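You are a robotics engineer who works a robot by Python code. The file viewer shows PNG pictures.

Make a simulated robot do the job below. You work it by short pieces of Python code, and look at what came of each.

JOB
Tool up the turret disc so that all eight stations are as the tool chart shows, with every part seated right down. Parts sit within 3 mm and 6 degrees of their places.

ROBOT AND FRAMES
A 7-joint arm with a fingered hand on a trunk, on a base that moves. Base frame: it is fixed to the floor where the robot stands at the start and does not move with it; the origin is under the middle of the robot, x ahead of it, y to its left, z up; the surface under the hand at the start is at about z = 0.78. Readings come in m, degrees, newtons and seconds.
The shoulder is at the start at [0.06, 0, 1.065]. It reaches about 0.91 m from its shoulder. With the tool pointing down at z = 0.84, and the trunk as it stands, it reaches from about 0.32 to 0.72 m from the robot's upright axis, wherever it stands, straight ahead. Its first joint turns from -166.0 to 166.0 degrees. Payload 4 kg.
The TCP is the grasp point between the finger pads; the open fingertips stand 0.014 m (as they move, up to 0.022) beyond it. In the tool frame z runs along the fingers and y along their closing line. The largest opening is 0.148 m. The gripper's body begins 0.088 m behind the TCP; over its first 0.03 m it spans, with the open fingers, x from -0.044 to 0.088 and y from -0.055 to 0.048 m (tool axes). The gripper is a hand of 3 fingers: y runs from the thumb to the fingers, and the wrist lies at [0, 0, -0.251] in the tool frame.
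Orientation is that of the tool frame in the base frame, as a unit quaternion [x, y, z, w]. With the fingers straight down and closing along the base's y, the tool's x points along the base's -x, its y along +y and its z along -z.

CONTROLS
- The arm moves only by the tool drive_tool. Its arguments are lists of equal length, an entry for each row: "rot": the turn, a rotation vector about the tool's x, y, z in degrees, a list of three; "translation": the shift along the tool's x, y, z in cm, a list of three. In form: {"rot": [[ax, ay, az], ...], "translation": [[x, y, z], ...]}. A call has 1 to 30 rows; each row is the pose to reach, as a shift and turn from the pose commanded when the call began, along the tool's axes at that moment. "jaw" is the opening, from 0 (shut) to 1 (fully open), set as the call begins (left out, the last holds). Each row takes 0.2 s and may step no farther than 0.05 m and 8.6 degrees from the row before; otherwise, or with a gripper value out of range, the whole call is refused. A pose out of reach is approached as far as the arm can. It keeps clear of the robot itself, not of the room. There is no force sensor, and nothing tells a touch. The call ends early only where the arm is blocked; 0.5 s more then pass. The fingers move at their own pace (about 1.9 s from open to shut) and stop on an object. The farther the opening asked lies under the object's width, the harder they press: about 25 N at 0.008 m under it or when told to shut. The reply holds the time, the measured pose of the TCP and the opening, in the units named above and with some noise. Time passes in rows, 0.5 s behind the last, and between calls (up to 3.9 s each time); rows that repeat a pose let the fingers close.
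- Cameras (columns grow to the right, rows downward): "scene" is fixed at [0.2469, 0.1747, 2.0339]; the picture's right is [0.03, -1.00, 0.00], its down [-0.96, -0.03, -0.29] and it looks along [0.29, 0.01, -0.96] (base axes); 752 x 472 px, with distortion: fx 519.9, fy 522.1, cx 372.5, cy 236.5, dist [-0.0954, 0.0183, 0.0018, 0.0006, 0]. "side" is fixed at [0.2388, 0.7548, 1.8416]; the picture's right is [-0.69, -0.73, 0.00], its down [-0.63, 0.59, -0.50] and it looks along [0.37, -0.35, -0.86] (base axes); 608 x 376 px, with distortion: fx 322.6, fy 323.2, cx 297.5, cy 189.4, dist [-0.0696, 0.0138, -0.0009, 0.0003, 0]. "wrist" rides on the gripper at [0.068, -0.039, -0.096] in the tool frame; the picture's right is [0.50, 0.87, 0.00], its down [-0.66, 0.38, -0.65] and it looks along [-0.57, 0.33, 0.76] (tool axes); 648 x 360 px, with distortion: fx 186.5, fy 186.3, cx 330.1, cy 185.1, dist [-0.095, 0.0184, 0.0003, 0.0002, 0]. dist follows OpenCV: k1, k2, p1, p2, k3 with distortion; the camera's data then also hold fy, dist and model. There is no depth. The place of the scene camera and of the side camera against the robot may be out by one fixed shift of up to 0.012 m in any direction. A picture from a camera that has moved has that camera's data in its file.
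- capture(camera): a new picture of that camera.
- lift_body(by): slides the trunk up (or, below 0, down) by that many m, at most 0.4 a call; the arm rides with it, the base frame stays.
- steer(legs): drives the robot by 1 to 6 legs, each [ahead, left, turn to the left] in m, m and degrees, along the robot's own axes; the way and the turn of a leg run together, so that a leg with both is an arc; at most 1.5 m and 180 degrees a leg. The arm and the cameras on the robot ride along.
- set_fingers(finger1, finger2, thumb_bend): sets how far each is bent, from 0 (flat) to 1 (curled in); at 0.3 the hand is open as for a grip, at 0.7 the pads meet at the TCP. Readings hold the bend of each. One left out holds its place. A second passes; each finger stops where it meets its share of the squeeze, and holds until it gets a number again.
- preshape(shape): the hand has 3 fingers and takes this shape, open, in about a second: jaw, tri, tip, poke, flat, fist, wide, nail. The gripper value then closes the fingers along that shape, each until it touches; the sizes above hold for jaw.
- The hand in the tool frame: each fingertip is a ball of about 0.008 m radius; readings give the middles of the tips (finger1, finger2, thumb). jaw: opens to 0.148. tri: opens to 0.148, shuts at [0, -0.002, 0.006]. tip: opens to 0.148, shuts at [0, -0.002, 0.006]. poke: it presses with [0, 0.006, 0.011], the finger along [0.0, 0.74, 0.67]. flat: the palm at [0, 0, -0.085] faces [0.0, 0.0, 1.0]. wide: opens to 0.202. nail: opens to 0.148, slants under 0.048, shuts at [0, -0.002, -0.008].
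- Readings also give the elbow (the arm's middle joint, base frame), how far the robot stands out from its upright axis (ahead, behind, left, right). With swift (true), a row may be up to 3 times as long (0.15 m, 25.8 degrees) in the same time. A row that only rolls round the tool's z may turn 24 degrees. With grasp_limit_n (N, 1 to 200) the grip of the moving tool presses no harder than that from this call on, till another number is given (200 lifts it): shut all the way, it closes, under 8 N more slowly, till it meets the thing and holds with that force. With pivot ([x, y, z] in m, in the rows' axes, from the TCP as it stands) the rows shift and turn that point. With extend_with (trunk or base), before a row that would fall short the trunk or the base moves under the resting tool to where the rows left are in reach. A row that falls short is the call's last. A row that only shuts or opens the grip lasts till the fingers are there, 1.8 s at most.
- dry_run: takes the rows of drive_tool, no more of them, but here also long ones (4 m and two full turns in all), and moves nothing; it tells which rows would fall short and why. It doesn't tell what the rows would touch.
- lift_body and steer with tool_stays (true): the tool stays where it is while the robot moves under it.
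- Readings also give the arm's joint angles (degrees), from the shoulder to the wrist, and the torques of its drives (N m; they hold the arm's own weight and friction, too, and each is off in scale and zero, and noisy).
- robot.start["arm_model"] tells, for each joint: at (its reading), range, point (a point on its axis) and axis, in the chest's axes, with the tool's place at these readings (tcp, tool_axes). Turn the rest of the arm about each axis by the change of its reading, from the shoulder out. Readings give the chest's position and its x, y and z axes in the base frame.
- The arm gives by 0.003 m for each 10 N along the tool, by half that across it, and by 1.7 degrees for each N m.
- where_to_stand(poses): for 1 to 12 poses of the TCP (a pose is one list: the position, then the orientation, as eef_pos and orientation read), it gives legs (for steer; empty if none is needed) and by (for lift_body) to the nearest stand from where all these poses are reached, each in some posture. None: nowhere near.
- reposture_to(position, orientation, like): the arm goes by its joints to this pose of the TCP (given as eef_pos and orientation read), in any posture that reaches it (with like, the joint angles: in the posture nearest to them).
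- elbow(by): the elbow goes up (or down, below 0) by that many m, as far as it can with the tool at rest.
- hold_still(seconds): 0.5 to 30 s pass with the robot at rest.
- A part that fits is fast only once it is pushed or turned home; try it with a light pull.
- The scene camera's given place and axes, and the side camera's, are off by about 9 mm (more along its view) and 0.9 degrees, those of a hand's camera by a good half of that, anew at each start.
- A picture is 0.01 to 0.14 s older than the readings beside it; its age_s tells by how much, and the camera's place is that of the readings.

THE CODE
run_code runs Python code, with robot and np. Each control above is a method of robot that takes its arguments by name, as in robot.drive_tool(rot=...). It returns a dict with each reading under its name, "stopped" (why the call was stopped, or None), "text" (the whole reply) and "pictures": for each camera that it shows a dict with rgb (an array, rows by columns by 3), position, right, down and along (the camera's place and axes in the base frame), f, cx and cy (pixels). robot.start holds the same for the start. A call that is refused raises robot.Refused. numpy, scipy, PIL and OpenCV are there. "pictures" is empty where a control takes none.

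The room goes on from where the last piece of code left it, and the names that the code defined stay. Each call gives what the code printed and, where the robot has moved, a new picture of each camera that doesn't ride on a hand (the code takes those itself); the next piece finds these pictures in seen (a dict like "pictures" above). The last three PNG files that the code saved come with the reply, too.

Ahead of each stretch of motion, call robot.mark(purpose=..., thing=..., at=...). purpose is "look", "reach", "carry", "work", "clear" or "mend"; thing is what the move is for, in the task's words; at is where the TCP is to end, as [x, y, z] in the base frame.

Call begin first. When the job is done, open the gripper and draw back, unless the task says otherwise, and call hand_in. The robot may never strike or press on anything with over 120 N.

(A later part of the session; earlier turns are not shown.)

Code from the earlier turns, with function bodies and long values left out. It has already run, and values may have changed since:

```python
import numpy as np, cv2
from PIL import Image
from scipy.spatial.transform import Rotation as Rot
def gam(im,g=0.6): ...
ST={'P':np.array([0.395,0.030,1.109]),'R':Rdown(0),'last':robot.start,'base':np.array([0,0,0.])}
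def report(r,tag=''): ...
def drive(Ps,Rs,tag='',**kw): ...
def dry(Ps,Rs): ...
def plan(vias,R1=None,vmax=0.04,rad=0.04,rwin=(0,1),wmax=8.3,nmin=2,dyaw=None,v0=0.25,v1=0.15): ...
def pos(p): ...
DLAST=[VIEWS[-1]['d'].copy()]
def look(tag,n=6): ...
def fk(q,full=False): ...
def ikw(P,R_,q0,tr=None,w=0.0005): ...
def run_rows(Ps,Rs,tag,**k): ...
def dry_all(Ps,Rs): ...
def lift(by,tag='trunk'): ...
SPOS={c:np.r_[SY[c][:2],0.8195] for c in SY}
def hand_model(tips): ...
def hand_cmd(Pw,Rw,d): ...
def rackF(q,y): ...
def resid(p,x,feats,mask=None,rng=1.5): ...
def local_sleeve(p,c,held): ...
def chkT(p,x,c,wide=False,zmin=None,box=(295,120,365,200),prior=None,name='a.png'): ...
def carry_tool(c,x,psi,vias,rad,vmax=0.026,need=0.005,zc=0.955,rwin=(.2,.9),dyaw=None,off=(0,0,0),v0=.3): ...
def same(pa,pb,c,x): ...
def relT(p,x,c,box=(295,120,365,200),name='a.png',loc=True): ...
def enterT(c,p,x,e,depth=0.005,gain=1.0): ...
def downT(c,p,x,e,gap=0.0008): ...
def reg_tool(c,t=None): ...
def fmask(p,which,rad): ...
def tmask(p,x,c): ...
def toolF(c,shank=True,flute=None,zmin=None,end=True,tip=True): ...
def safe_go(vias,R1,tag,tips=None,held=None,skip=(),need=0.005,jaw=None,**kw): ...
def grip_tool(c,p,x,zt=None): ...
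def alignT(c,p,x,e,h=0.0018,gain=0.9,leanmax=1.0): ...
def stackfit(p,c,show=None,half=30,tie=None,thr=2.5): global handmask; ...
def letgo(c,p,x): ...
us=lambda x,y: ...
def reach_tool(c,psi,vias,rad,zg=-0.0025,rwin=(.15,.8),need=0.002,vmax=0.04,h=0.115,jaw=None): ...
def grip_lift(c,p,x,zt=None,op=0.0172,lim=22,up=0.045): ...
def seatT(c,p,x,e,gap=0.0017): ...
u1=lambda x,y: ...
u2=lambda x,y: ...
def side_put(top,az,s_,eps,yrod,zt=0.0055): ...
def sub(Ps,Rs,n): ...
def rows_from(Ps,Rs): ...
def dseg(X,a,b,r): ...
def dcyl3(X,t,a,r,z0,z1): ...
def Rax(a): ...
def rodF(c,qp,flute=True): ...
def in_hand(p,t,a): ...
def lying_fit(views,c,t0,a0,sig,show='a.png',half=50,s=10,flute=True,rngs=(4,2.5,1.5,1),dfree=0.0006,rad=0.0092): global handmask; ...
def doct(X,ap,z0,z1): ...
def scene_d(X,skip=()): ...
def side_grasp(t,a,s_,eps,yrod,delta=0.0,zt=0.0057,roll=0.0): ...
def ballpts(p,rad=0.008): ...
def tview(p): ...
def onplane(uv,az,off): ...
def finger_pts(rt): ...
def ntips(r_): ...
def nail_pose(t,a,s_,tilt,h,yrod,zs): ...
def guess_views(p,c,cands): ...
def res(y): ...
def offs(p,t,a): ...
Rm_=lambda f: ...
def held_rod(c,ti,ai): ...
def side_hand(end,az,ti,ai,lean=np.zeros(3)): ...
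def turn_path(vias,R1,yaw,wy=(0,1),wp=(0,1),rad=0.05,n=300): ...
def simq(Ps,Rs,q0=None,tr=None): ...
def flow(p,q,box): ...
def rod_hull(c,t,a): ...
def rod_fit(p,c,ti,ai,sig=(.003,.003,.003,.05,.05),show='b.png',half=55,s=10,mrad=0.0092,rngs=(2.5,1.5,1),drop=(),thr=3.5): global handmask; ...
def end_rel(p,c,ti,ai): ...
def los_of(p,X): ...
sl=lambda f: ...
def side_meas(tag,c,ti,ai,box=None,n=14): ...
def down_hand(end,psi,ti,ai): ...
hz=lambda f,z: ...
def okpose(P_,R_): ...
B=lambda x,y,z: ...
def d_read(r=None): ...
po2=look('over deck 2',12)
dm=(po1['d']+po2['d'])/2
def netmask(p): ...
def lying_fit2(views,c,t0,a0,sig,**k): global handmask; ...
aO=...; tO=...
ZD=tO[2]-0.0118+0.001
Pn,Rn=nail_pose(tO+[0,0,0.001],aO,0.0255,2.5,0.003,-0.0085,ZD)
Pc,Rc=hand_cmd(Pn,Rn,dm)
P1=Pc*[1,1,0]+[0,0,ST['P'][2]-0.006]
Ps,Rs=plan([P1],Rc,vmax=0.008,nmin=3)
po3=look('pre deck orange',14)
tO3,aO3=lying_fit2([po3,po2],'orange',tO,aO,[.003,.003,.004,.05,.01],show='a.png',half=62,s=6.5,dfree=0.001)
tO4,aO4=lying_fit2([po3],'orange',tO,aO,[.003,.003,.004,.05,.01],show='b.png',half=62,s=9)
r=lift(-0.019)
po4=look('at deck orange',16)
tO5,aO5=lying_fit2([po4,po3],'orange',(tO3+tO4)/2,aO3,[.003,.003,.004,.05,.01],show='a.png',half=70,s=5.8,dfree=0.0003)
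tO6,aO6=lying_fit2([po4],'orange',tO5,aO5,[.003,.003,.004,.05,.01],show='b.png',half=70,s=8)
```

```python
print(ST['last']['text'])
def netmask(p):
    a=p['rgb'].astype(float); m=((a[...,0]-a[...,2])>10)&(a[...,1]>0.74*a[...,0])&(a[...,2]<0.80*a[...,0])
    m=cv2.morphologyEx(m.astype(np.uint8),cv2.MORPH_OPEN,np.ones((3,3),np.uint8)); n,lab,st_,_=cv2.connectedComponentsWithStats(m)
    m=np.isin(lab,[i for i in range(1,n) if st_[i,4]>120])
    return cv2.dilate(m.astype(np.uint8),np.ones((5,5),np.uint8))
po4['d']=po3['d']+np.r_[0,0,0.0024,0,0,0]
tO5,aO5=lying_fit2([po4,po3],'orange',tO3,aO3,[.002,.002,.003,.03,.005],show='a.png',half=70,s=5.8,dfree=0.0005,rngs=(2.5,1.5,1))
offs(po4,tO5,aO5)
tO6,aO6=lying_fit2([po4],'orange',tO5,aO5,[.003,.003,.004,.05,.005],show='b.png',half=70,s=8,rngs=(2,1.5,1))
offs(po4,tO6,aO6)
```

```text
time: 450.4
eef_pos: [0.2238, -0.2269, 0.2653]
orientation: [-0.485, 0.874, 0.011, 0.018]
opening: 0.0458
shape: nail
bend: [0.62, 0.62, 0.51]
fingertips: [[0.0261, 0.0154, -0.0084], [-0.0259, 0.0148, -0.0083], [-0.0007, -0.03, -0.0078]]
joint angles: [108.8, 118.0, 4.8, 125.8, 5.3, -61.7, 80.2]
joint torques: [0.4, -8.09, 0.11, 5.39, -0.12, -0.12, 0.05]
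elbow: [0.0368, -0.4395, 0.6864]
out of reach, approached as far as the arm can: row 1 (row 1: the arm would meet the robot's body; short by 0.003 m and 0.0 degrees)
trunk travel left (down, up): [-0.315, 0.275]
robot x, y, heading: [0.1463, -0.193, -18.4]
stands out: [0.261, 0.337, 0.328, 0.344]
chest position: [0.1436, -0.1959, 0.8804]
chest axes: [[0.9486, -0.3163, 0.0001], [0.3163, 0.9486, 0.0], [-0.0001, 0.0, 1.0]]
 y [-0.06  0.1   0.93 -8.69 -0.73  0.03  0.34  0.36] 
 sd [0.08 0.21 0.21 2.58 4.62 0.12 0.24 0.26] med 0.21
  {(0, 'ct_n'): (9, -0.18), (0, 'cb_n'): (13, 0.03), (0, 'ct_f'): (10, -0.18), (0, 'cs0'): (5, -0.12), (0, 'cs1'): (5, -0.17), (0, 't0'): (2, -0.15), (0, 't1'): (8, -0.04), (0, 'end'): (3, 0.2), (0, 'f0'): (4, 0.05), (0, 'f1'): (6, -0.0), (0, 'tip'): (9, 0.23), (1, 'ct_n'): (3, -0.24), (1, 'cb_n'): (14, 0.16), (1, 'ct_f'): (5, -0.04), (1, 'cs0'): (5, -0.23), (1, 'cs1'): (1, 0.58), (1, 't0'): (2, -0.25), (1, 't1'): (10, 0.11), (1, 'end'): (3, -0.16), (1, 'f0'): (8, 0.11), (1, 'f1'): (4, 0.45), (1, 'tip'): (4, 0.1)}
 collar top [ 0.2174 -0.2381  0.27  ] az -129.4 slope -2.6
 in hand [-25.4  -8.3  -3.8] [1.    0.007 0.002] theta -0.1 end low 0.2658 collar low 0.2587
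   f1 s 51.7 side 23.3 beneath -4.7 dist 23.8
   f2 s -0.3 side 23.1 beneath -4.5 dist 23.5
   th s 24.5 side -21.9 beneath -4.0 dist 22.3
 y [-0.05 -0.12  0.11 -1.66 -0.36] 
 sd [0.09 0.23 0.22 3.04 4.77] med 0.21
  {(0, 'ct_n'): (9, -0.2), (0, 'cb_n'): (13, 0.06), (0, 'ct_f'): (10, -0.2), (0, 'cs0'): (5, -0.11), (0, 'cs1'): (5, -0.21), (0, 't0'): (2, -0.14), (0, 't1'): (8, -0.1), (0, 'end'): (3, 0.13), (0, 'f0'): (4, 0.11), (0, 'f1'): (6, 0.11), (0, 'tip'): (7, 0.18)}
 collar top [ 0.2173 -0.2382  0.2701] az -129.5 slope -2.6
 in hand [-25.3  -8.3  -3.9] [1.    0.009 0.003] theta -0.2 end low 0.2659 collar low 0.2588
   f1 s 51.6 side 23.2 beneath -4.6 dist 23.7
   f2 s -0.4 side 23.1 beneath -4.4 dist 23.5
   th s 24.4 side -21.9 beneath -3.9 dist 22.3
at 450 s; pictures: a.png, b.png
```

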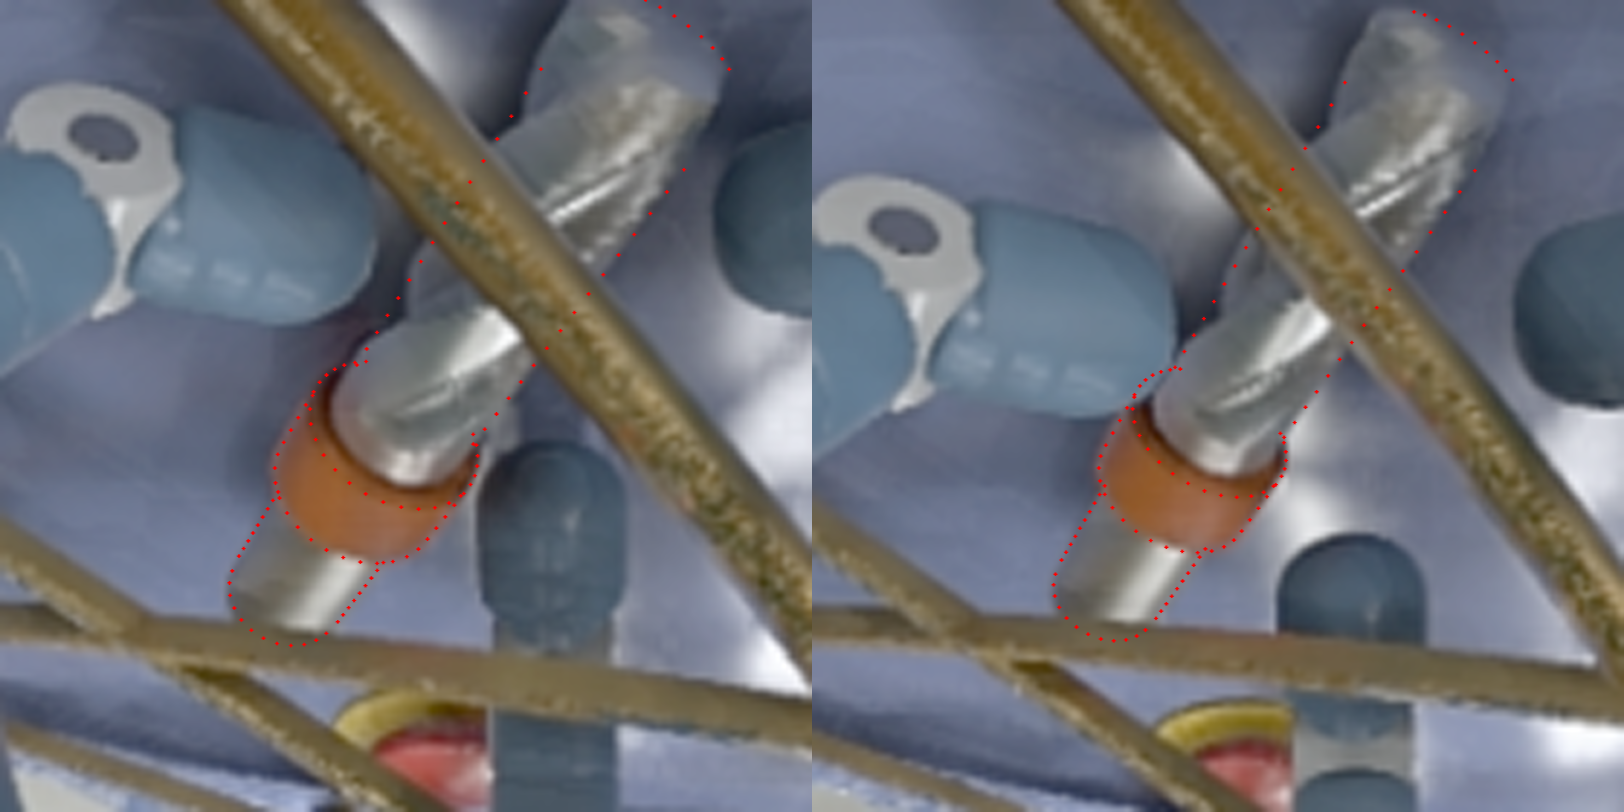

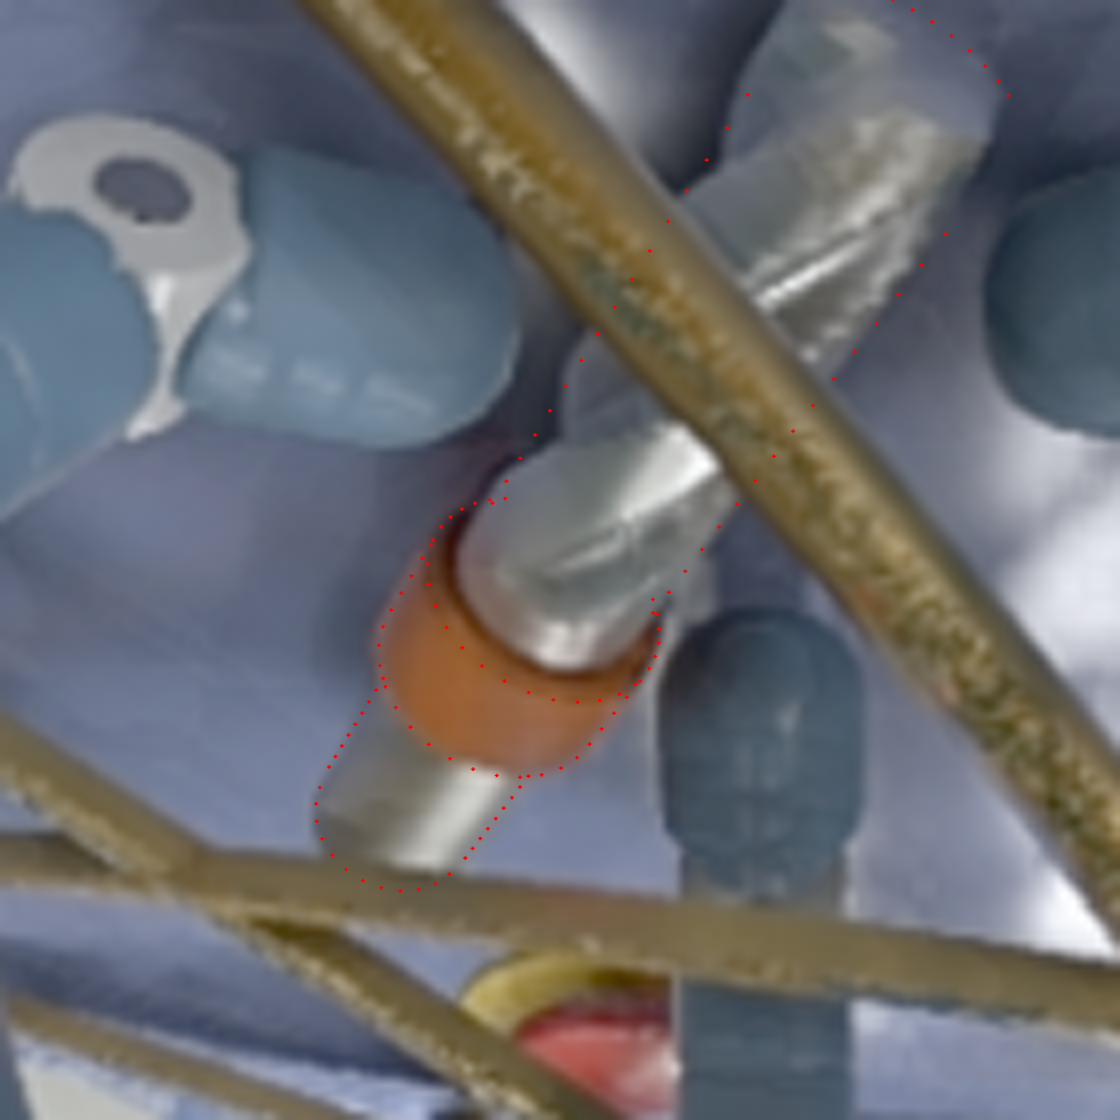

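```python
for dz in (0.004,0.0,-0.0005,-0.001,-0.002):
    print(dz,dry([ST['P']+[0,0,dz]],[ST['R']]).replace('\n',' | ')[:420])
print()
for tilt in (2.5,3.5):
    R1=ST['R']*Rot.from_rotvec(np.radians([0,tilt,0])); print('x slope',np.degrees(np.arcsin(R1.apply([1,0,0])[2])),'y slope',np.degrees(np.arcsin(R1.apply([0,1,0])[2])))
    for dz in (0.008,0.004,0.0,-0.001):
        print(tilt,dz,dry([ST['P']+[0,0,dz]],[R1]).replace('\n',' | ')[:420])
```

```text
0.004 every row is in reach | fingertips at the last pose, as now bent (base frame): [[0.199, -0.24, 0.276], [0.226, -0.196, 0.278], [0.25, -0.242, 0.277]]
0.0 every row is in reach | fingertips at the last pose, as now bent (base frame): [[0.199, -0.24, 0.272], [0.226, -0.196, 0.274], [0.25, -0.242, 0.273]]
-0.0005 every row is in reach | fingertips at the last pose, as now bent (base frame): [[0.199, -0.24, 0.271], [0.226, -0.196, 0.274], [0.25, -0.242, 0.272]]
-0.001 every row is in reach | fingertips at the last pose, as now bent (base frame): [[0.199, -0.24, 0.271], [0.226, -0.196, 0.273], [0.251, -0.242, 0.272]]
-0.002 every row is in reach | fingertips at the last pose, as now bent (base frame): [[0.199, -0.24, 0.27], [0.226, -0.196, 0.272], [0.25, -0.242, 0.271]]

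x slope -0.06121156682798722 y slope -0.057365690737433465
2.5 0.008 every row is in reach | fingertips at the last pose, as now bent (base frame): [[0.199, -0.24, 0.281], [0.226, -0.196, 0.281], [0.251, -0.242, 0.281]]
2.5 0.004 every row is in reach | fingertips at the last pose, as now bent (base frame): [[0.199, -0.24, 0.277], [0.226, -0.196, 0.277], [0.251, -0.242, 0.277]]
2.5 0.0 every row is in reach | fingertips at the last pose, as now bent (base frame): [[0.199, -0.24, 0.273], [0.226, -0.196, 0.273], [0.251, -0.242, 0.273]]
2.5 -0.001 every row is in reach | fingertips at the last pose, as now bent (base frame): [[0.199, -0.24, 0.272], [0.226, -0.196, 0.272], [0.251, -0.242, 0.272]]
x slope 0.9387879319090052 y slope -0.05736569073743359
3.5 0.008 every row is in reach | fingertips at the last pose, as now bent (base frame): [[0.199, -0.24, 0.281], [0.226, -0.196, 0.28], [0.251, -0.242, 0.281]]
3.5 0.004 every row is in reach | fingertips at the last pose, as now bent (base frame): [[0.199, -0.24, 0.277], [0.226, -0.196, 0.276], [0.251, -0.242, 0.277]]
3.5 0.0 every row is in reach | fingertips at the last pose, as now bent (base frame): [[0.199, -0.24, 0.273], [0.226, -0.196, 0.272], [0.251, -0.242, 0.273]]
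3.5 -0.001 every row is in reach | fingertips at the last pose, as now bent (base frame): [[0.199, -0.24, 0.272], [0.226, -0.196, 0.271], [0.251, -0.242, 0.272]]
at 450 s; pictures: scene, side
```

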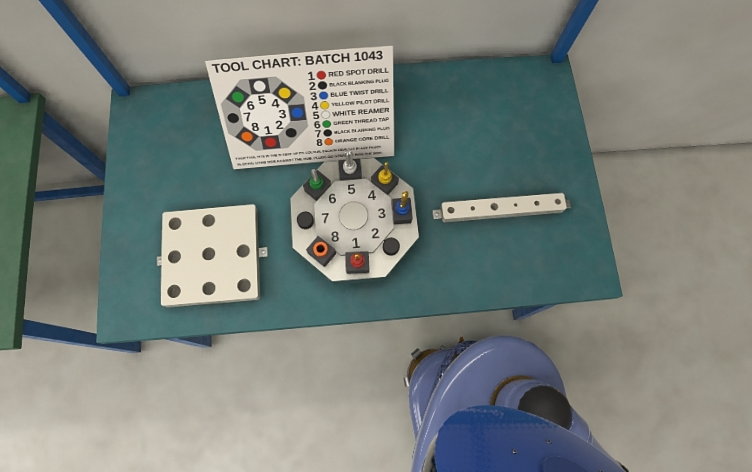

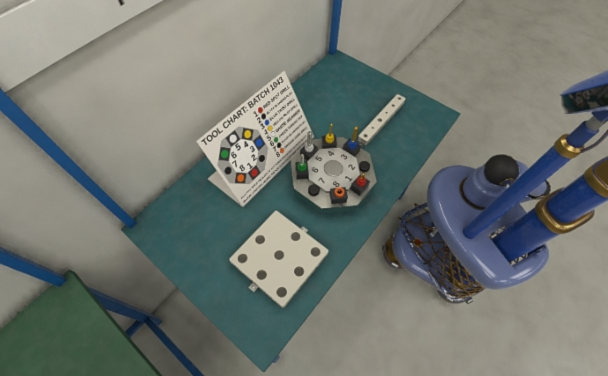

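```python
ST['P'][2]+=0.0027; DLAST[0]=po3['d']+np.r_[0,0,-0.0003,0,0,0]
P1,R1=ST['P'].copy(),ST['R']
r=drive([P1]*3,[R1]*3,'nail shut orange',jaw=0.0,grasp_limit_n=5); print(r['fingertips'],r['bend'])
r=drive([P1]*3,[R1]*3,'nail firm orange',jaw=0.0,grasp_limit_n=18); print(r['fingertips'],r['bend'])
po5=look('held deck orange',16)
tO7,aO7=lying_fit2([po5],'orange',tO6,aO6,[.002,.002,.002,.05,.02],show='b.png',half=70,s=8,rngs=(3,2,1.5,1))
offs(po5,tO7,aO7)
```

```text
nail shut orange t 452.3 pos [ 0.2239 -0.2269  0.2651] err mm [-7.2 -0.2  1.9] deg [-0.04  0.21 -0.93] open 0.0141 stopped None
   q [108.8, 118.1, 4.9, 125.7, 5.3, -61.6, 80.2] tq [0.28, -7.97, 0.16, 5.23, 0.01, -0.1, 0.04] trunk [-0.315, 0.275]
[[0.0065, 0.0047, -0.0085], [-0.0066, 0.0055, -0.0089], [-0.0001, -0.023, -0.0078]] [0.74, 0.74, 0.55]
nail firm orange t 453.0 pos [ 0.2239 -0.2268  0.265 ] err mm [-7.2 -0.1  1.8] deg [-0.04  0.21 -0.93] open 0.0113 stopped None
   q [108.8, 118.1, 4.9, 125.7, 5.3, -61.7, 80.2] tq [0.45, -8.76, -0.02, 5.51, -0.05, -0.09, 0.03] trunk [-0.315, 0.275]
[[0.0069, 0.0051, -0.0096], [-0.0056, 0.0057, -0.0095], [-0.0001, -0.0211, -0.0076]] [0.75, 0.75, 0.56]
 y [-0.29  0.96 -0.26 -4.93 -9.32] 
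 sd [0.1  0.29 0.25 3.84 9.73] med 0.18
  {(0, 'ct_n'): (8, -0.08), (0, 'cb_n'): (13, 0.04), (0, 'ct_f'): (3, -0.36), (0, 'cs0'): (5, -0.18), (0, 'cs1'): (5, -0.3), (0, 't0'): (1, -0.01), (0, 't1'): (9, 0.13), (0, 'end'): (3, -0.05), (0, 'f0'): (3, 0.27), (0, 'f1'): (2, -0.28), (0, 'tip'): (8, 0.07)}
 collar top [ 0.2171 -0.2372  0.2698] az -129.7 slope -3.1
 in hand [-25.9  -7.5  -3.6] [1.    0.014 0.012] theta -0.7 end low 0.2661 collar low 0.2586
   f1 s 32.9 side 12.2 beneath -6.4 dist 13.7
   f2 s 20.4 side 12.9 beneath -6.1 dist 14.3
   th s 25.6 side -13.9 beneath -4.3 dist 14.6
at 453 s; pictures: scene, side, b.png
```

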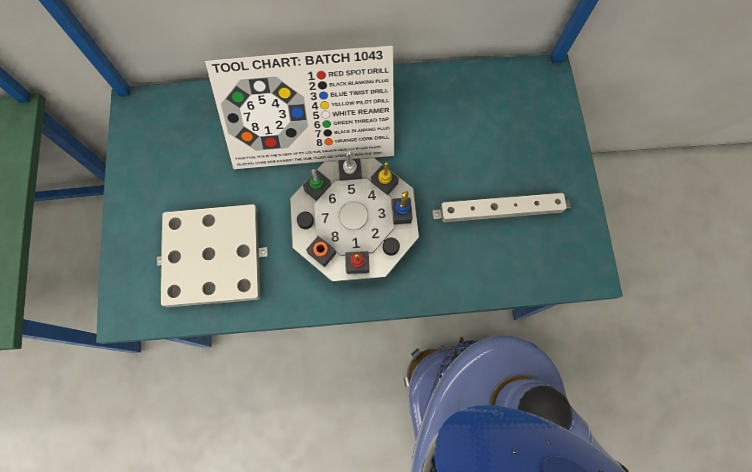

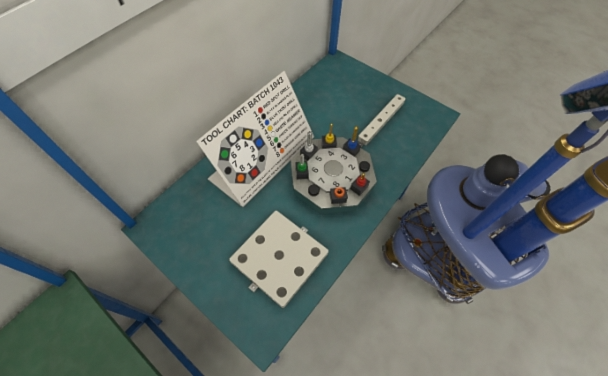

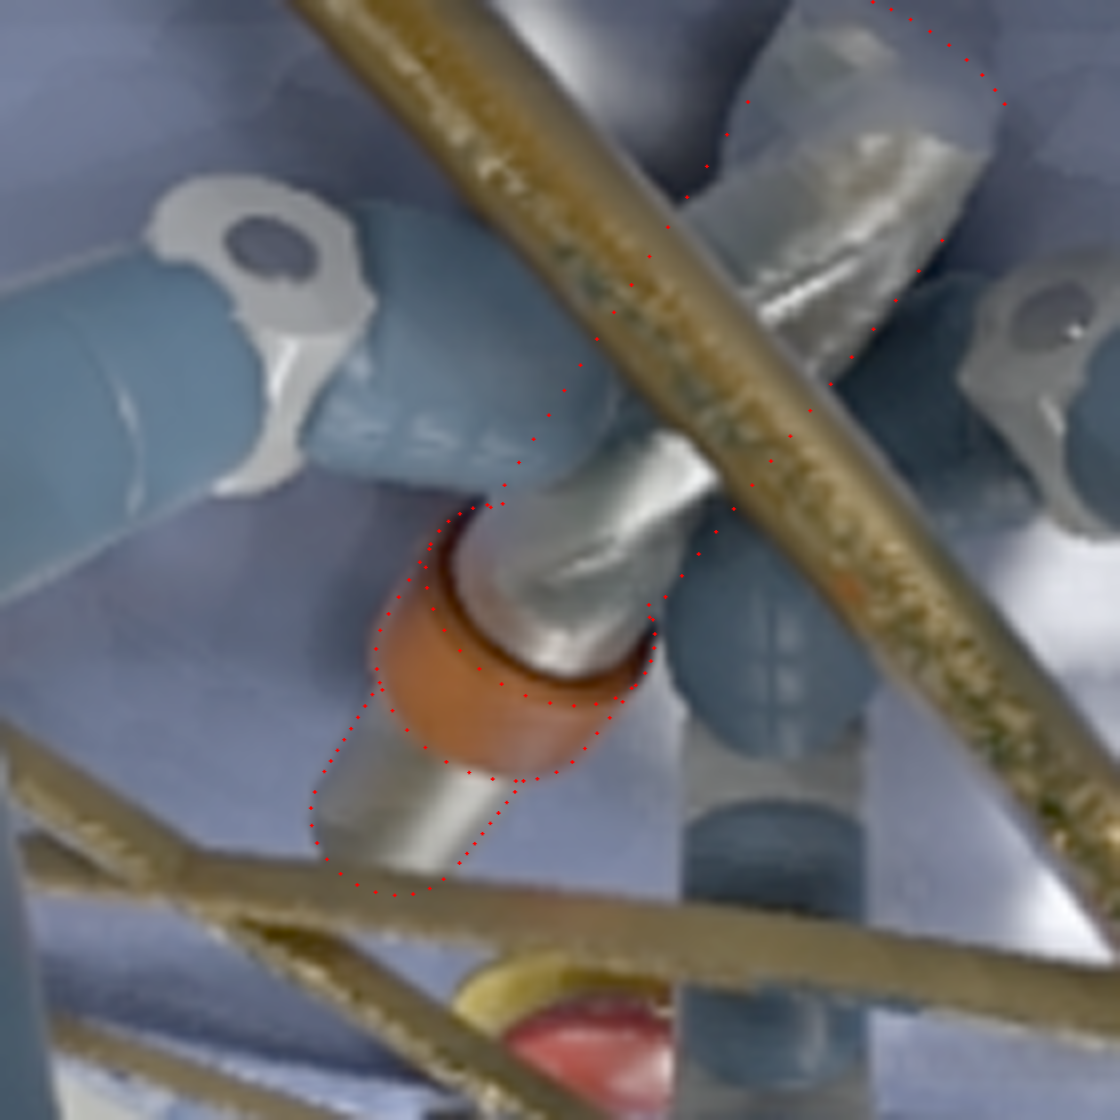

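```python
P0=ST['P'].copy(); Ps=[P0+[0,0,z] for z in (0.002,0.006,0.010,0.012)]; print(dry_all(Ps,[ST['R']]*4))
r=drive(Ps,[ST['R']]*4,'lift orange'); print(r['fingertips'],r['bend'])
po6=look('lifted deck orange',16)
ti,ai=in_hand(po5,tO7,aO7); Ph,Rh=pos(po6)
Image.fromarray(cv2.resize(gam(po6['rgb'],0.6)[90:270,220:420],None,fx=6,fy=6,interpolation=cv2.INTER_CUBIC)).save('a.png')
tO8,aO8=lying_fit2([po6],'orange',Ph+Rh.apply(ti),Rh.apply(ai),[.002,.002,.003,.05,.08],show='b.png',half=70,s=8,rngs=(4,2.5,1.5,1))
offs(po6,tO8,aO8)
```

```text
every row is in reach
lift orange t 454.1 pos [ 0.2249 -0.2267  0.277 ] err mm [-6.2  0.   1.8] deg [-0.1   0.31 -0.93] open 0.0111 stopped None
   q [108.7, 116.9, 5.0, 128.2, 5.4, -63.1, 80.4] tq [0.32, -8.27, 0.19, 5.75, -0.08, -0.05, 0.04] trunk [-0.315, 0.275]
[[0.0069, 0.0051, -0.0096], [-0.0048, 0.0062, -0.009], [-0.0001, -0.0211, -0.0076]] [0.75, 0.75, 0.56]
 y [-0.04  0.47 -1.29  7.26 31.13] 
 sd [0.11 0.32 0.31 4.35 7.23] med 0.19
  {(0, 'ct_n'): (6, -0.05), (0, 'cb_n'): (11, 0.1), (0, 'ct_f'): (3, -0.37), (0, 'cs0'): (5, -0.28), (0, 'cs1'): (5, -0.16), (0, 't0'): (4, 0.07), (0, 't1'): (7, 0.18), (0, 'end'): (7, -0.07), (0, 'f0'): (1, 0.08), (0, 'tip'): (5, 0.07)}
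 collar top [ 0.2171 -0.2368  0.2805] az -129.3 slope -1.3
 in hand [-26.3  -7.3  -2.3] [ 1.     0.006 -0.019] theta 1.1 end low 0.2755 collar low 0.2689
   f1 s 33.4 side 12.1 beneath -6.6 dist 13.8
   f2 s 21.7 side 13.3 beneath -6.3 dist 14.7
   th s 26.2 side -14.0 beneath -4.8 dist 14.8
at 454 s; pictures: scene, side, a.png, b.png
```

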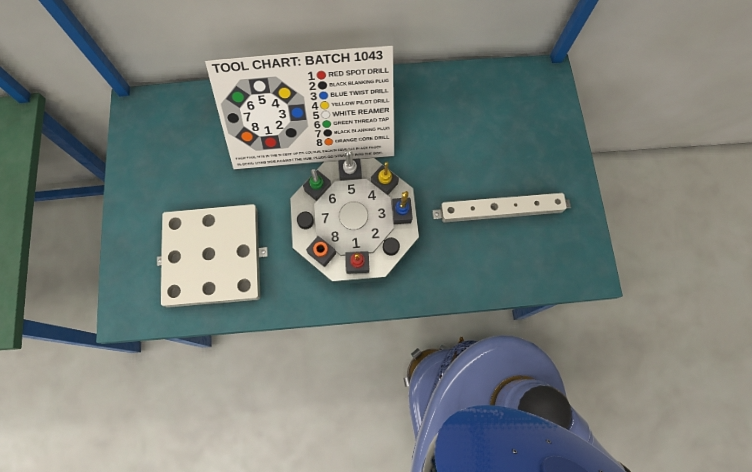

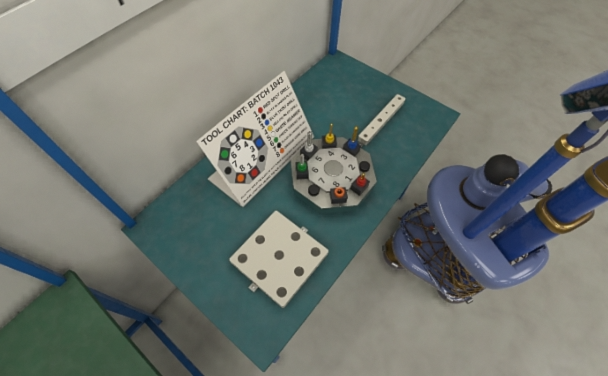

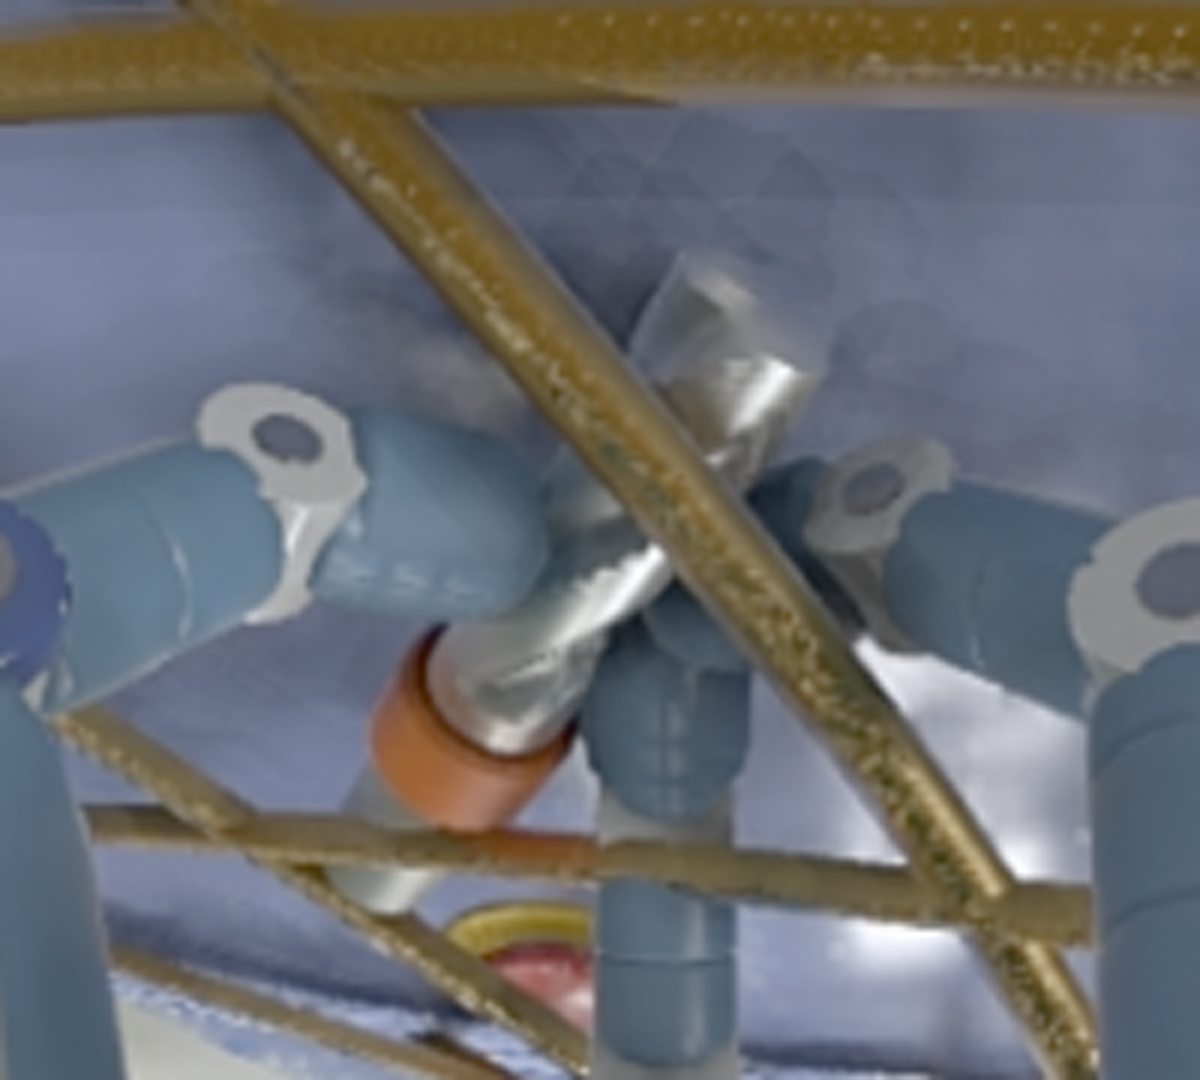

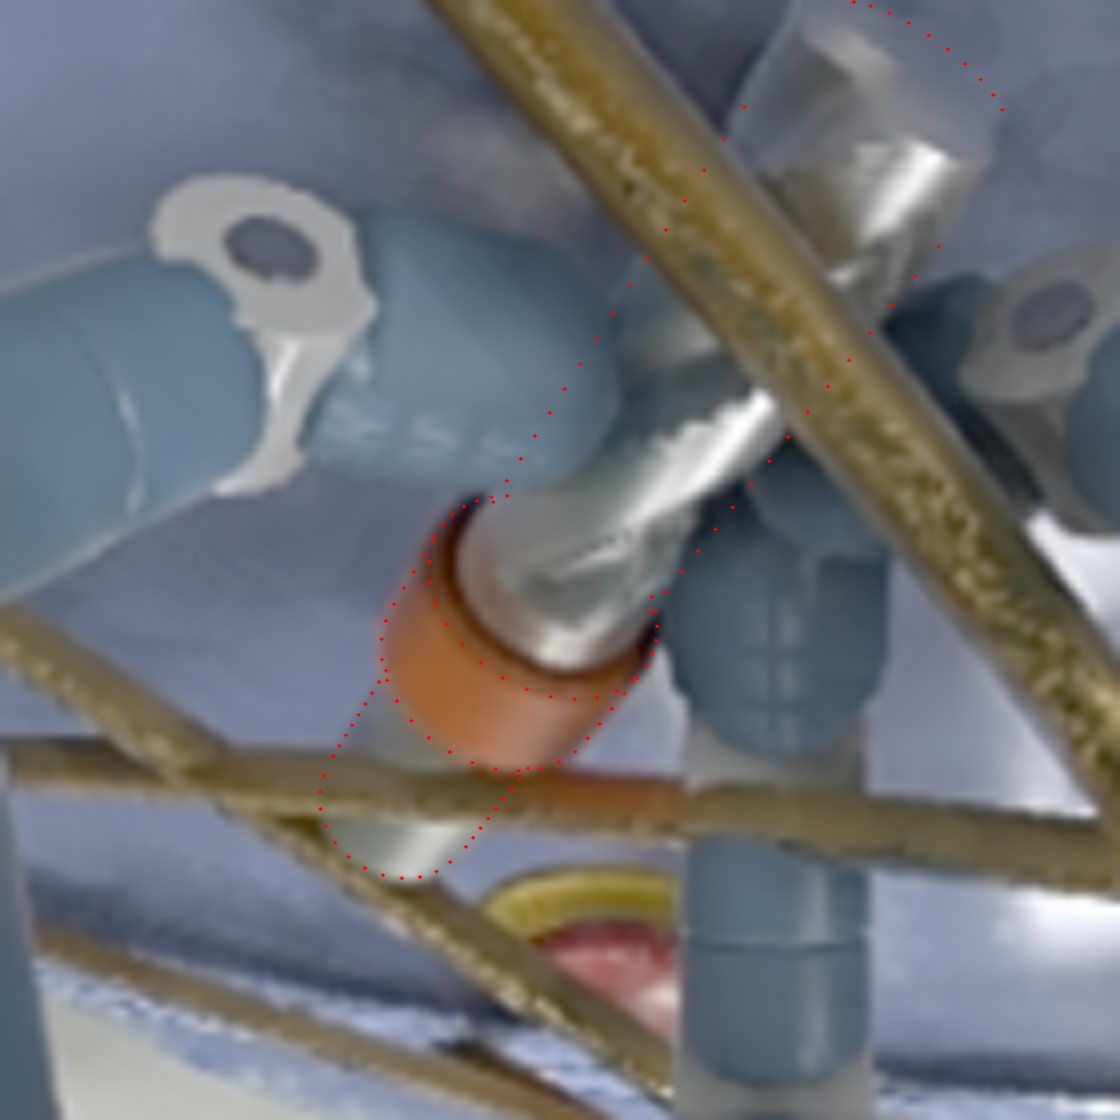

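```python
r=robot.hold_still(seconds=3.0); report(r,'still'); print(r['fingertips'],r['bend'])
po7=look('lifted deck orange still',16)
print('collar',flow(po6,po7,(283,196,316,222)),'end',flow(po6,po7,(275,234,294,243)),'tip',flow(po6,po7,(330,135,356,160)),'flute',flow(po6,po7,(300,184,322,205)),'thumb',flow(po6,po7,(254,154,300,192)))
tO9,aO9=lying_fit2([po7],'orange',tO8,aO8,[.002,.002,.003,.05,.08],show='b.png',half=70,s=8,rngs=(2.5,1.5,1))
offs(po7,tO9,aO9)
```

```text
still t 457.1 pos [ 0.2249 -0.2267  0.2768] err mm [-6.2  0.   1.6] deg [-0.1   0.31 -0.93] open 0.0111 stopped None
   q [108.7, 116.9, 4.9, 128.2, 5.4, -63.1, 80.4] tq [0.39, -8.34, 0.18, 5.79, -0.13, 0.0, 0.06] trunk [-0.315, 0.275]
[[0.0069, 0.0051, -0.0096], [-0.0048, 0.0062, -0.009], [-0.0001, -0.0211, -0.0076]] [0.75, 0.75, 0.56]
collar (array([-0.01, -0.01]), 0.999) end (array([-0.08,  0.05]), 0.993) tip (array([-0.05,  0.07]), 0.999) flute (array([-0.02,  0.02]), 1.0) thumb (array([-0.01, -0.  ]), 1.0)
 y [-0.25 -0.93  0.64 12.14 35.69] 
 sd [ 0.15  0.43  0.33  6.47 14.66] med 0.16
  {(0, 'ct_n'): (11, 0.03), (0, 'cb_n'): (10, -0.01), (0, 'ct_f'): (2, -0.1), (0, 'cs0'): (5, -0.25), (0, 'cs1'): (5, -0.17), (0, 't0'): (3, 0.2), (0, 't1'): (8, 0.15), (0, 'end'): (1, 0.7), (0, 'f0'): (1, 0.01), (0, 'f1'): (1, 0.54), (0, 'tip'): (5, 0.05)}
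 collar top [ 0.2168 -0.2376  0.2812] az -128.6 slope 0.7
 in hand [-25.4  -7.5  -3. ] [ 0.998 -0.006 -0.055] theta 3.1 end low 0.2746 collar low 0.2691
   f1 s 32.5 side 12.8 beneath -4.8 dist 13.7
   f2 s 20.8 side 13.8 beneath -4.9 dist 14.7
   th s 25.5 side -13.4 beneath -3.2 dist 13.8
at 457 s; pictures: scene, side, b.png
```

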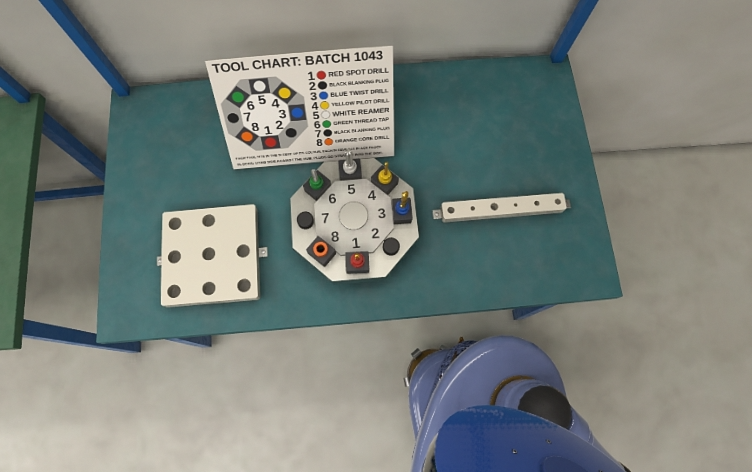

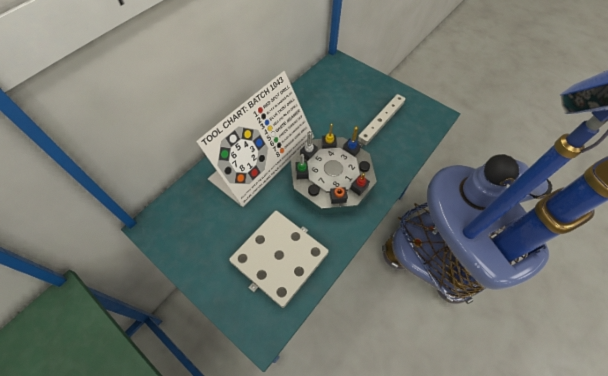

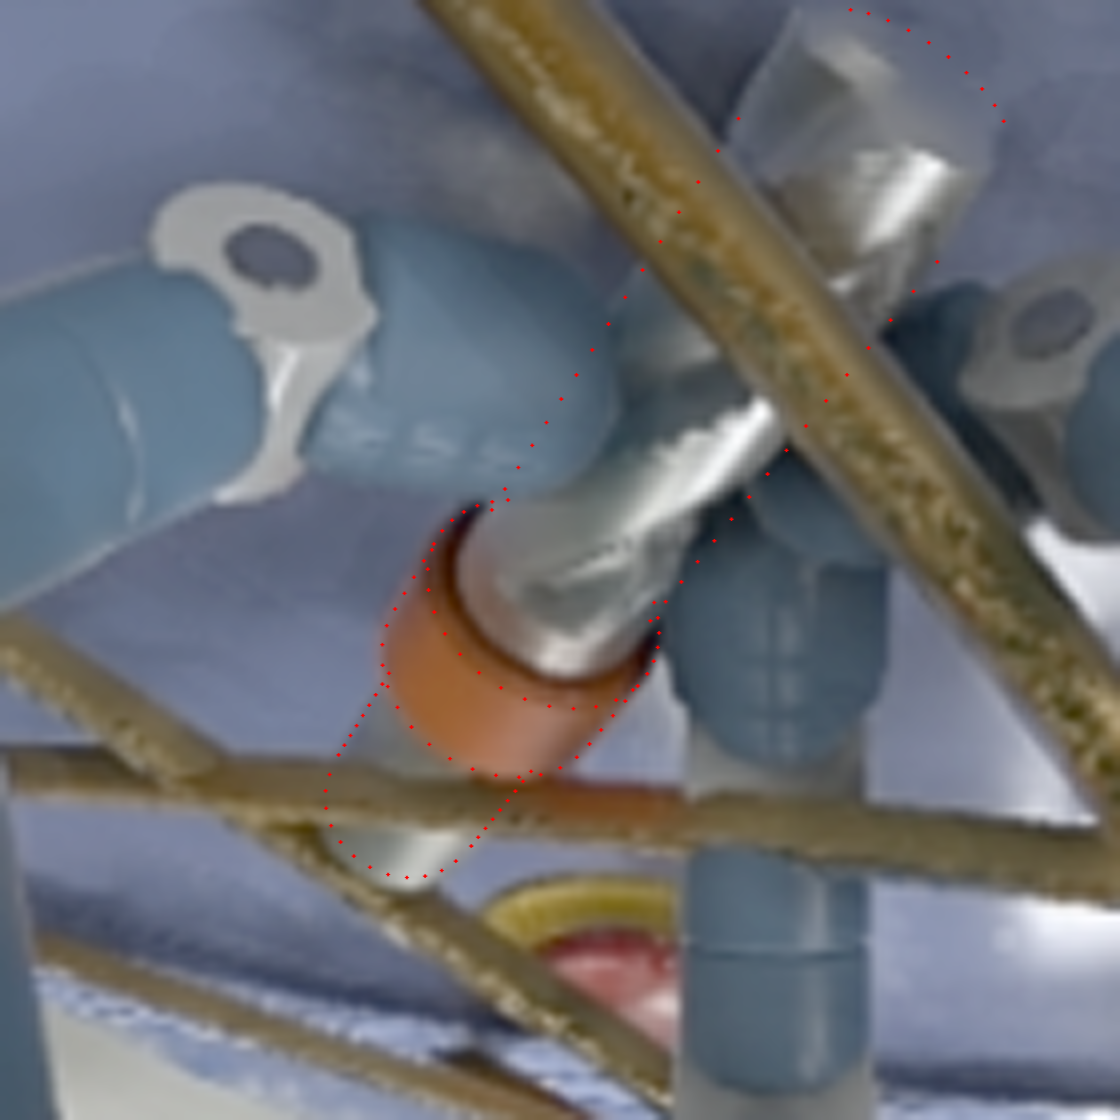

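```python
robot.mark(purpose='carry',thing='orange core drill to station 8',at=(SPOS['orange']+[0,0,0.053]).tolist())
r=lift(0.245); print(r['fingertips'])
po8=look('raised orange',16)
print('collar',flow(po7,po8,(287,198,312,218)))
ti,ai=in_hand(po6,tO8,aO8)
TIo,AIo=rod_fit(po8,'orange',ti,ai,sig=(.002,.002,.002,.04,.04),half=70,s=8)
Image.fromarray(cv2.resize(gam(po8['rgb'],0.7),None,fx=2.2,fy=2.2,interpolation=cv2.INTER_CUBIC)).save('a.png')
```

```text
trunk t 460.4 pos [ 0.2261 -0.2268  0.5218] err mm [-5.  -0.1  1.6] deg [-0.1   0.31 -0.93] open 0.0111 stopped None
   q [108.8, 117.0, 4.9, 128.1, 5.3, -63.1, 80.3] tq [0.76, -8.62, 0.15, 5.97, -0.18, -0.08, 0.03] trunk [-0.56, 0.03]
[[0.0069, 0.0051, -0.0096], [-0.0048, 0.0062, -0.009], [-0.0001, -0.0211, -0.0076]]
collar (array([-0.01, -0.02]), 0.942)
 y [ 1.53 -0.55 -1.17 -6.76 -6.07] 
 sd [0.23 0.1  0.24 2.59 6.15] med 0.13
  {(0, 'ct_n'): (11, -0.04), (0, 'cb_n'): (13, 0.13), (0, 'ct_f'): (3, -0.03), (0, 'cs0'): (5, -0.16), (0, 'cs1'): (5, 0.19), (0, 't0'): (9, -0.12), (0, 't1'): (9, 0.04), (0, 'end'): (10, -0.03), (0, 'f0'): (2, -0.19), (0, 'f1'): (6, 0.08), (0, 'tip'): (6, 0.04)}
 in hand [-24.72  -7.8   -3.5 ] [ 0.9997 -0.0003 -0.0251] end [-65.91  -7.79  -2.47]
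at 460 s; pictures: scene, side, b.png, a.png
```

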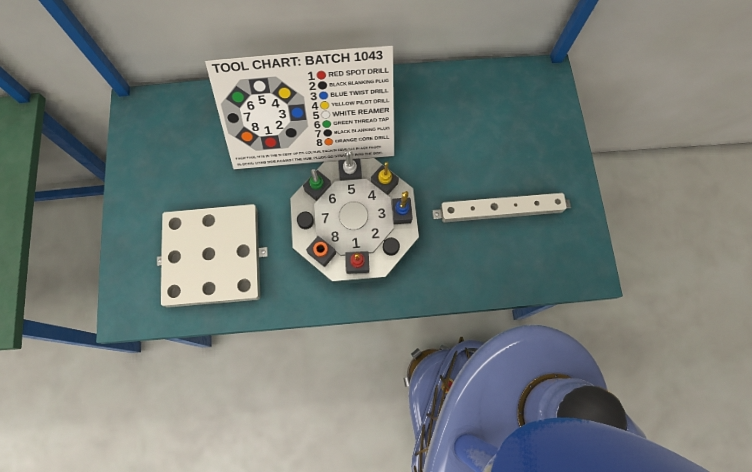

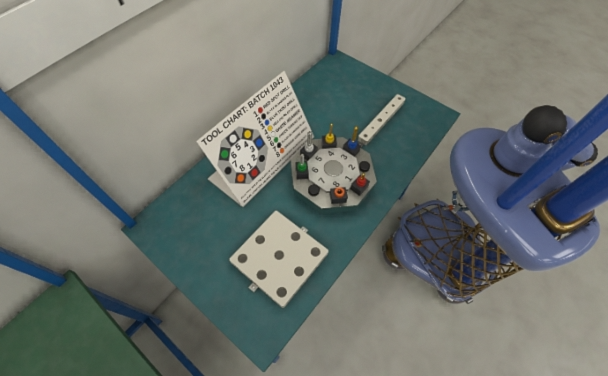

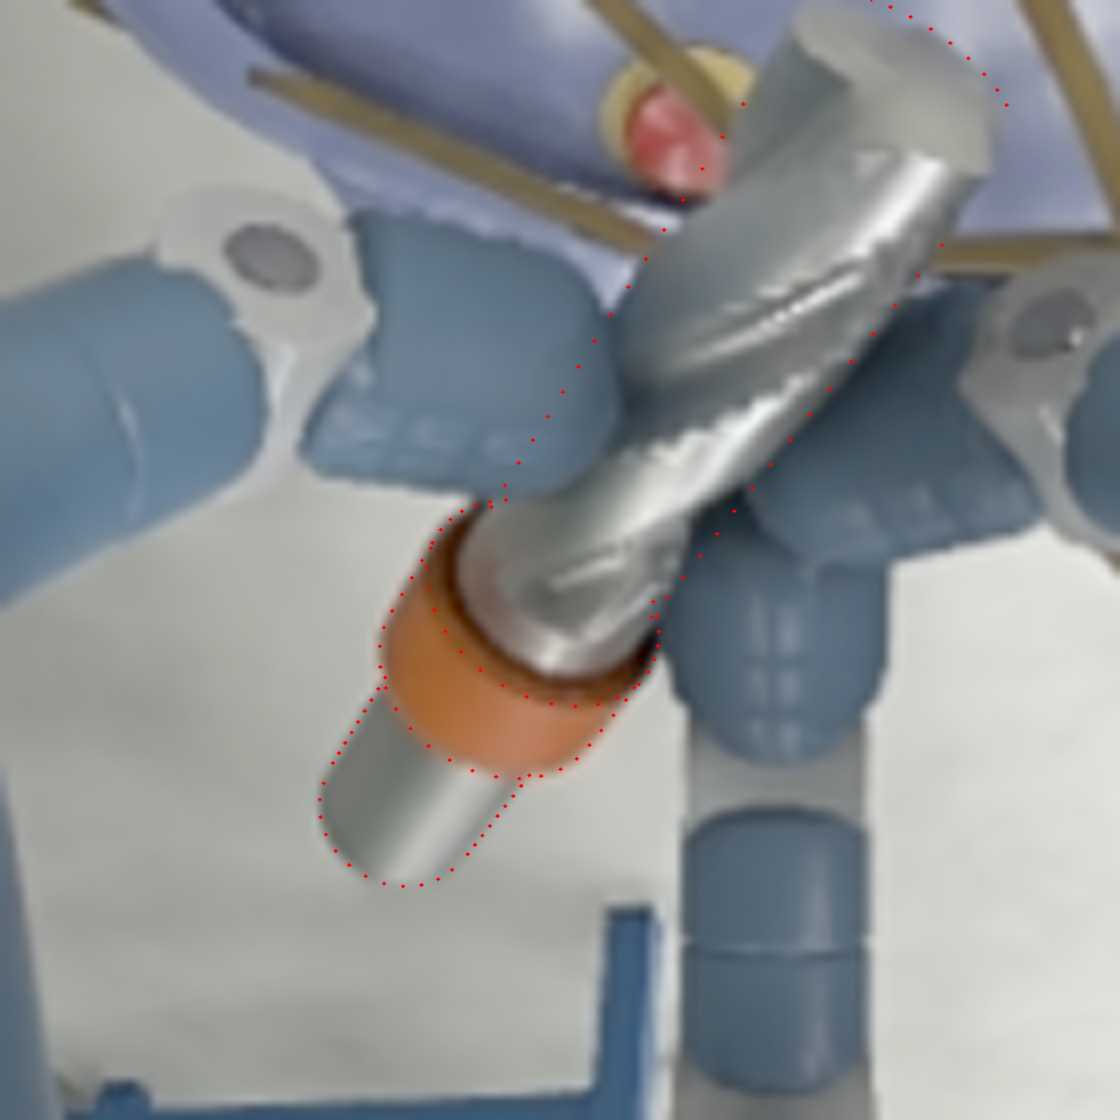

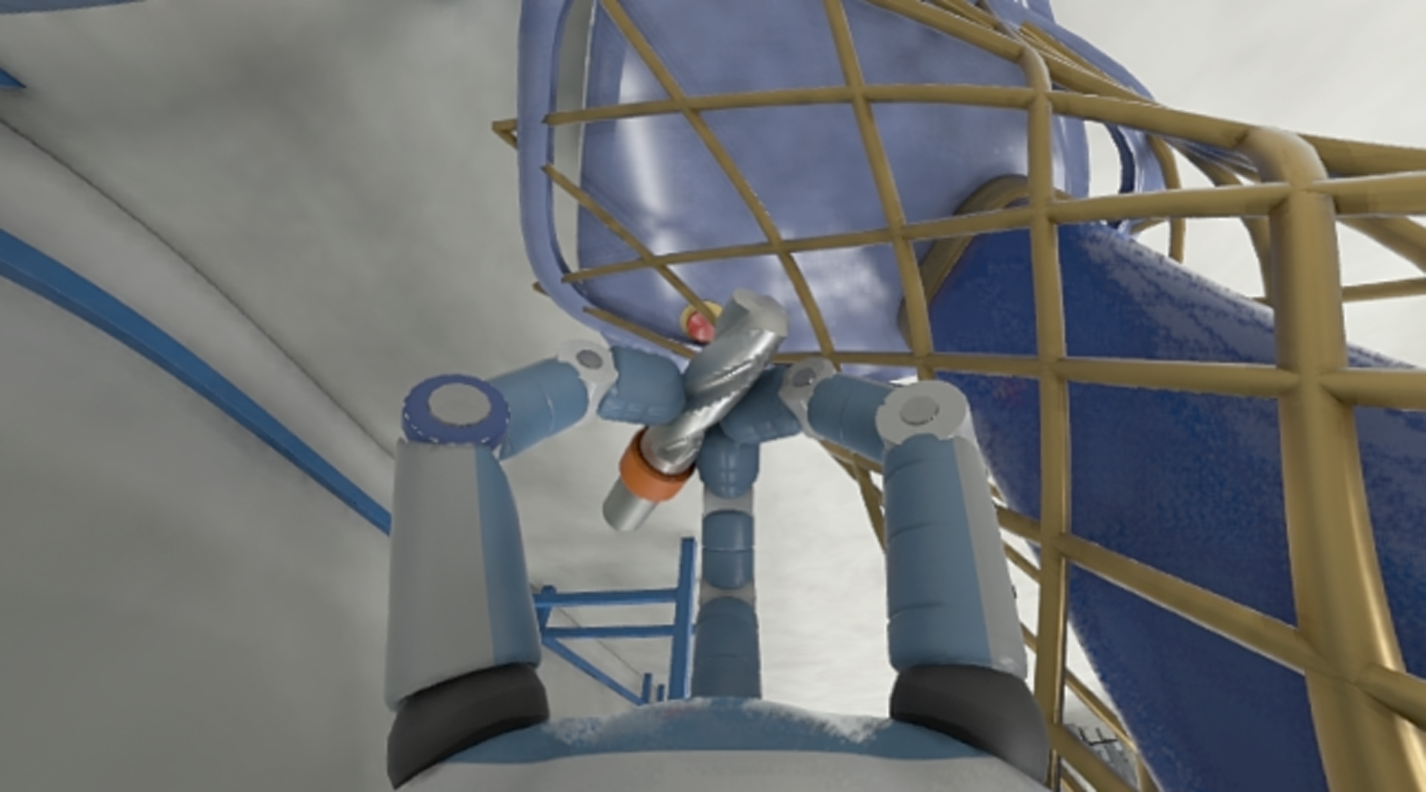

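```python
tipsO=ST['last']['fingertips']; AIu=np.array([1,0,-0.012]); AIu/=np.linalg.norm(AIu); TIu=TIo+[0,0,-0.0003]
def clear_at(P_,R_,tips,top=4):
    C_,R__=hand_model(tips); D=scene_d(P_+R_.apply(C_),('torange',)); return [(k,round(v*1000,1)) for v,k in sorted([(float((v-R__).min()),k) for k,v in D.items()])[:top]]
for az in (-40,-30,-20,-10,0,10,20):
    Pw,Rw=side_hand(SPOS['orange']-[0,0,0.014],az,TIu,AIu)
    q,er=ikw(Pw,Rw,[-70,60,10,100,-40,-70,90]); P_,R_,J=fk(q,True)
    print(az,clear_at(Pw,Rw,tipsO),'\n     open',clear_at(Pw,Rw,ntips(0.026)),q.round(0),round(er,4))
```

```text
-40 [('B8', 10.9), ('sorange', 14.7), ('disc', 39.0), ('B1', 42.1)] 
     open [('B8', 7.3), ('sorange', 10.6), ('disc', 31.2), ('B1', 34.0)] [ -91.   98.   37.   19.   63. -115.   26.] 0.0
-30 [('B8', 11.5), ('sorange', 14.7), ('B1', 34.0), ('disc', 39.0)] 
     open [('B8', 9.5), ('sorange', 10.6), ('B1', 29.2), ('disc', 31.1)] [ -82.   86.   36.   53.   65. -115.   42.] 0.0
-20 [('B8', 13.9), ('sorange', 14.7), ('B1', 26.5), ('sred', 35.2)] 
     open [('sorange', 10.6), ('B8', 10.9), ('B1', 21.0), ('sred', 30.5)] [ -75.   82.   41.   70.   55. -115.   47.] 0.0
-10 [('sorange', 14.7), ('B8', 15.4), ('B1', 19.8), ('sred', 27.0)] 
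     open [('sorange', 10.6), ('B8', 11.1), ('B1', 12.8), ('sred', 23.4)] [ -69.   80.   44.   83.   46. -114.   49.] 0.0
0 [('B1', 14.4), ('sorange', 14.7), ('B8', 15.8), ('sred', 19.6)] 
     open [('B1', 5.9), ('sorange', 10.6), ('B8', 10.6), ('sred', 15.0)] [ -68.   74.   38.   94.   44. -108.   55.] 0.0
10 [('B1', 10.4), ('sred', 14.0), ('sorange', 14.7), ('B8', 15.3)] 
     open [('B1', 0.9), ('sred', 7.5), ('B8', 9.6), ('sorange', 10.6)] [ -68.   69.   31.  103.   40. -101.   61.] 0.0
20 [('B1', 7.9), ('sred', 8.8), ('tred', 9.5), ('B8', 14.0)] 
     open [('B1', -1.8), ('sred', 2.1), ('tred', 5.7), ('B8', 8.1)] [-68.  65.  25. 110.  31. -96.  67.] 0.0
at 460 s; pictures: none, as the robot has not moved
```

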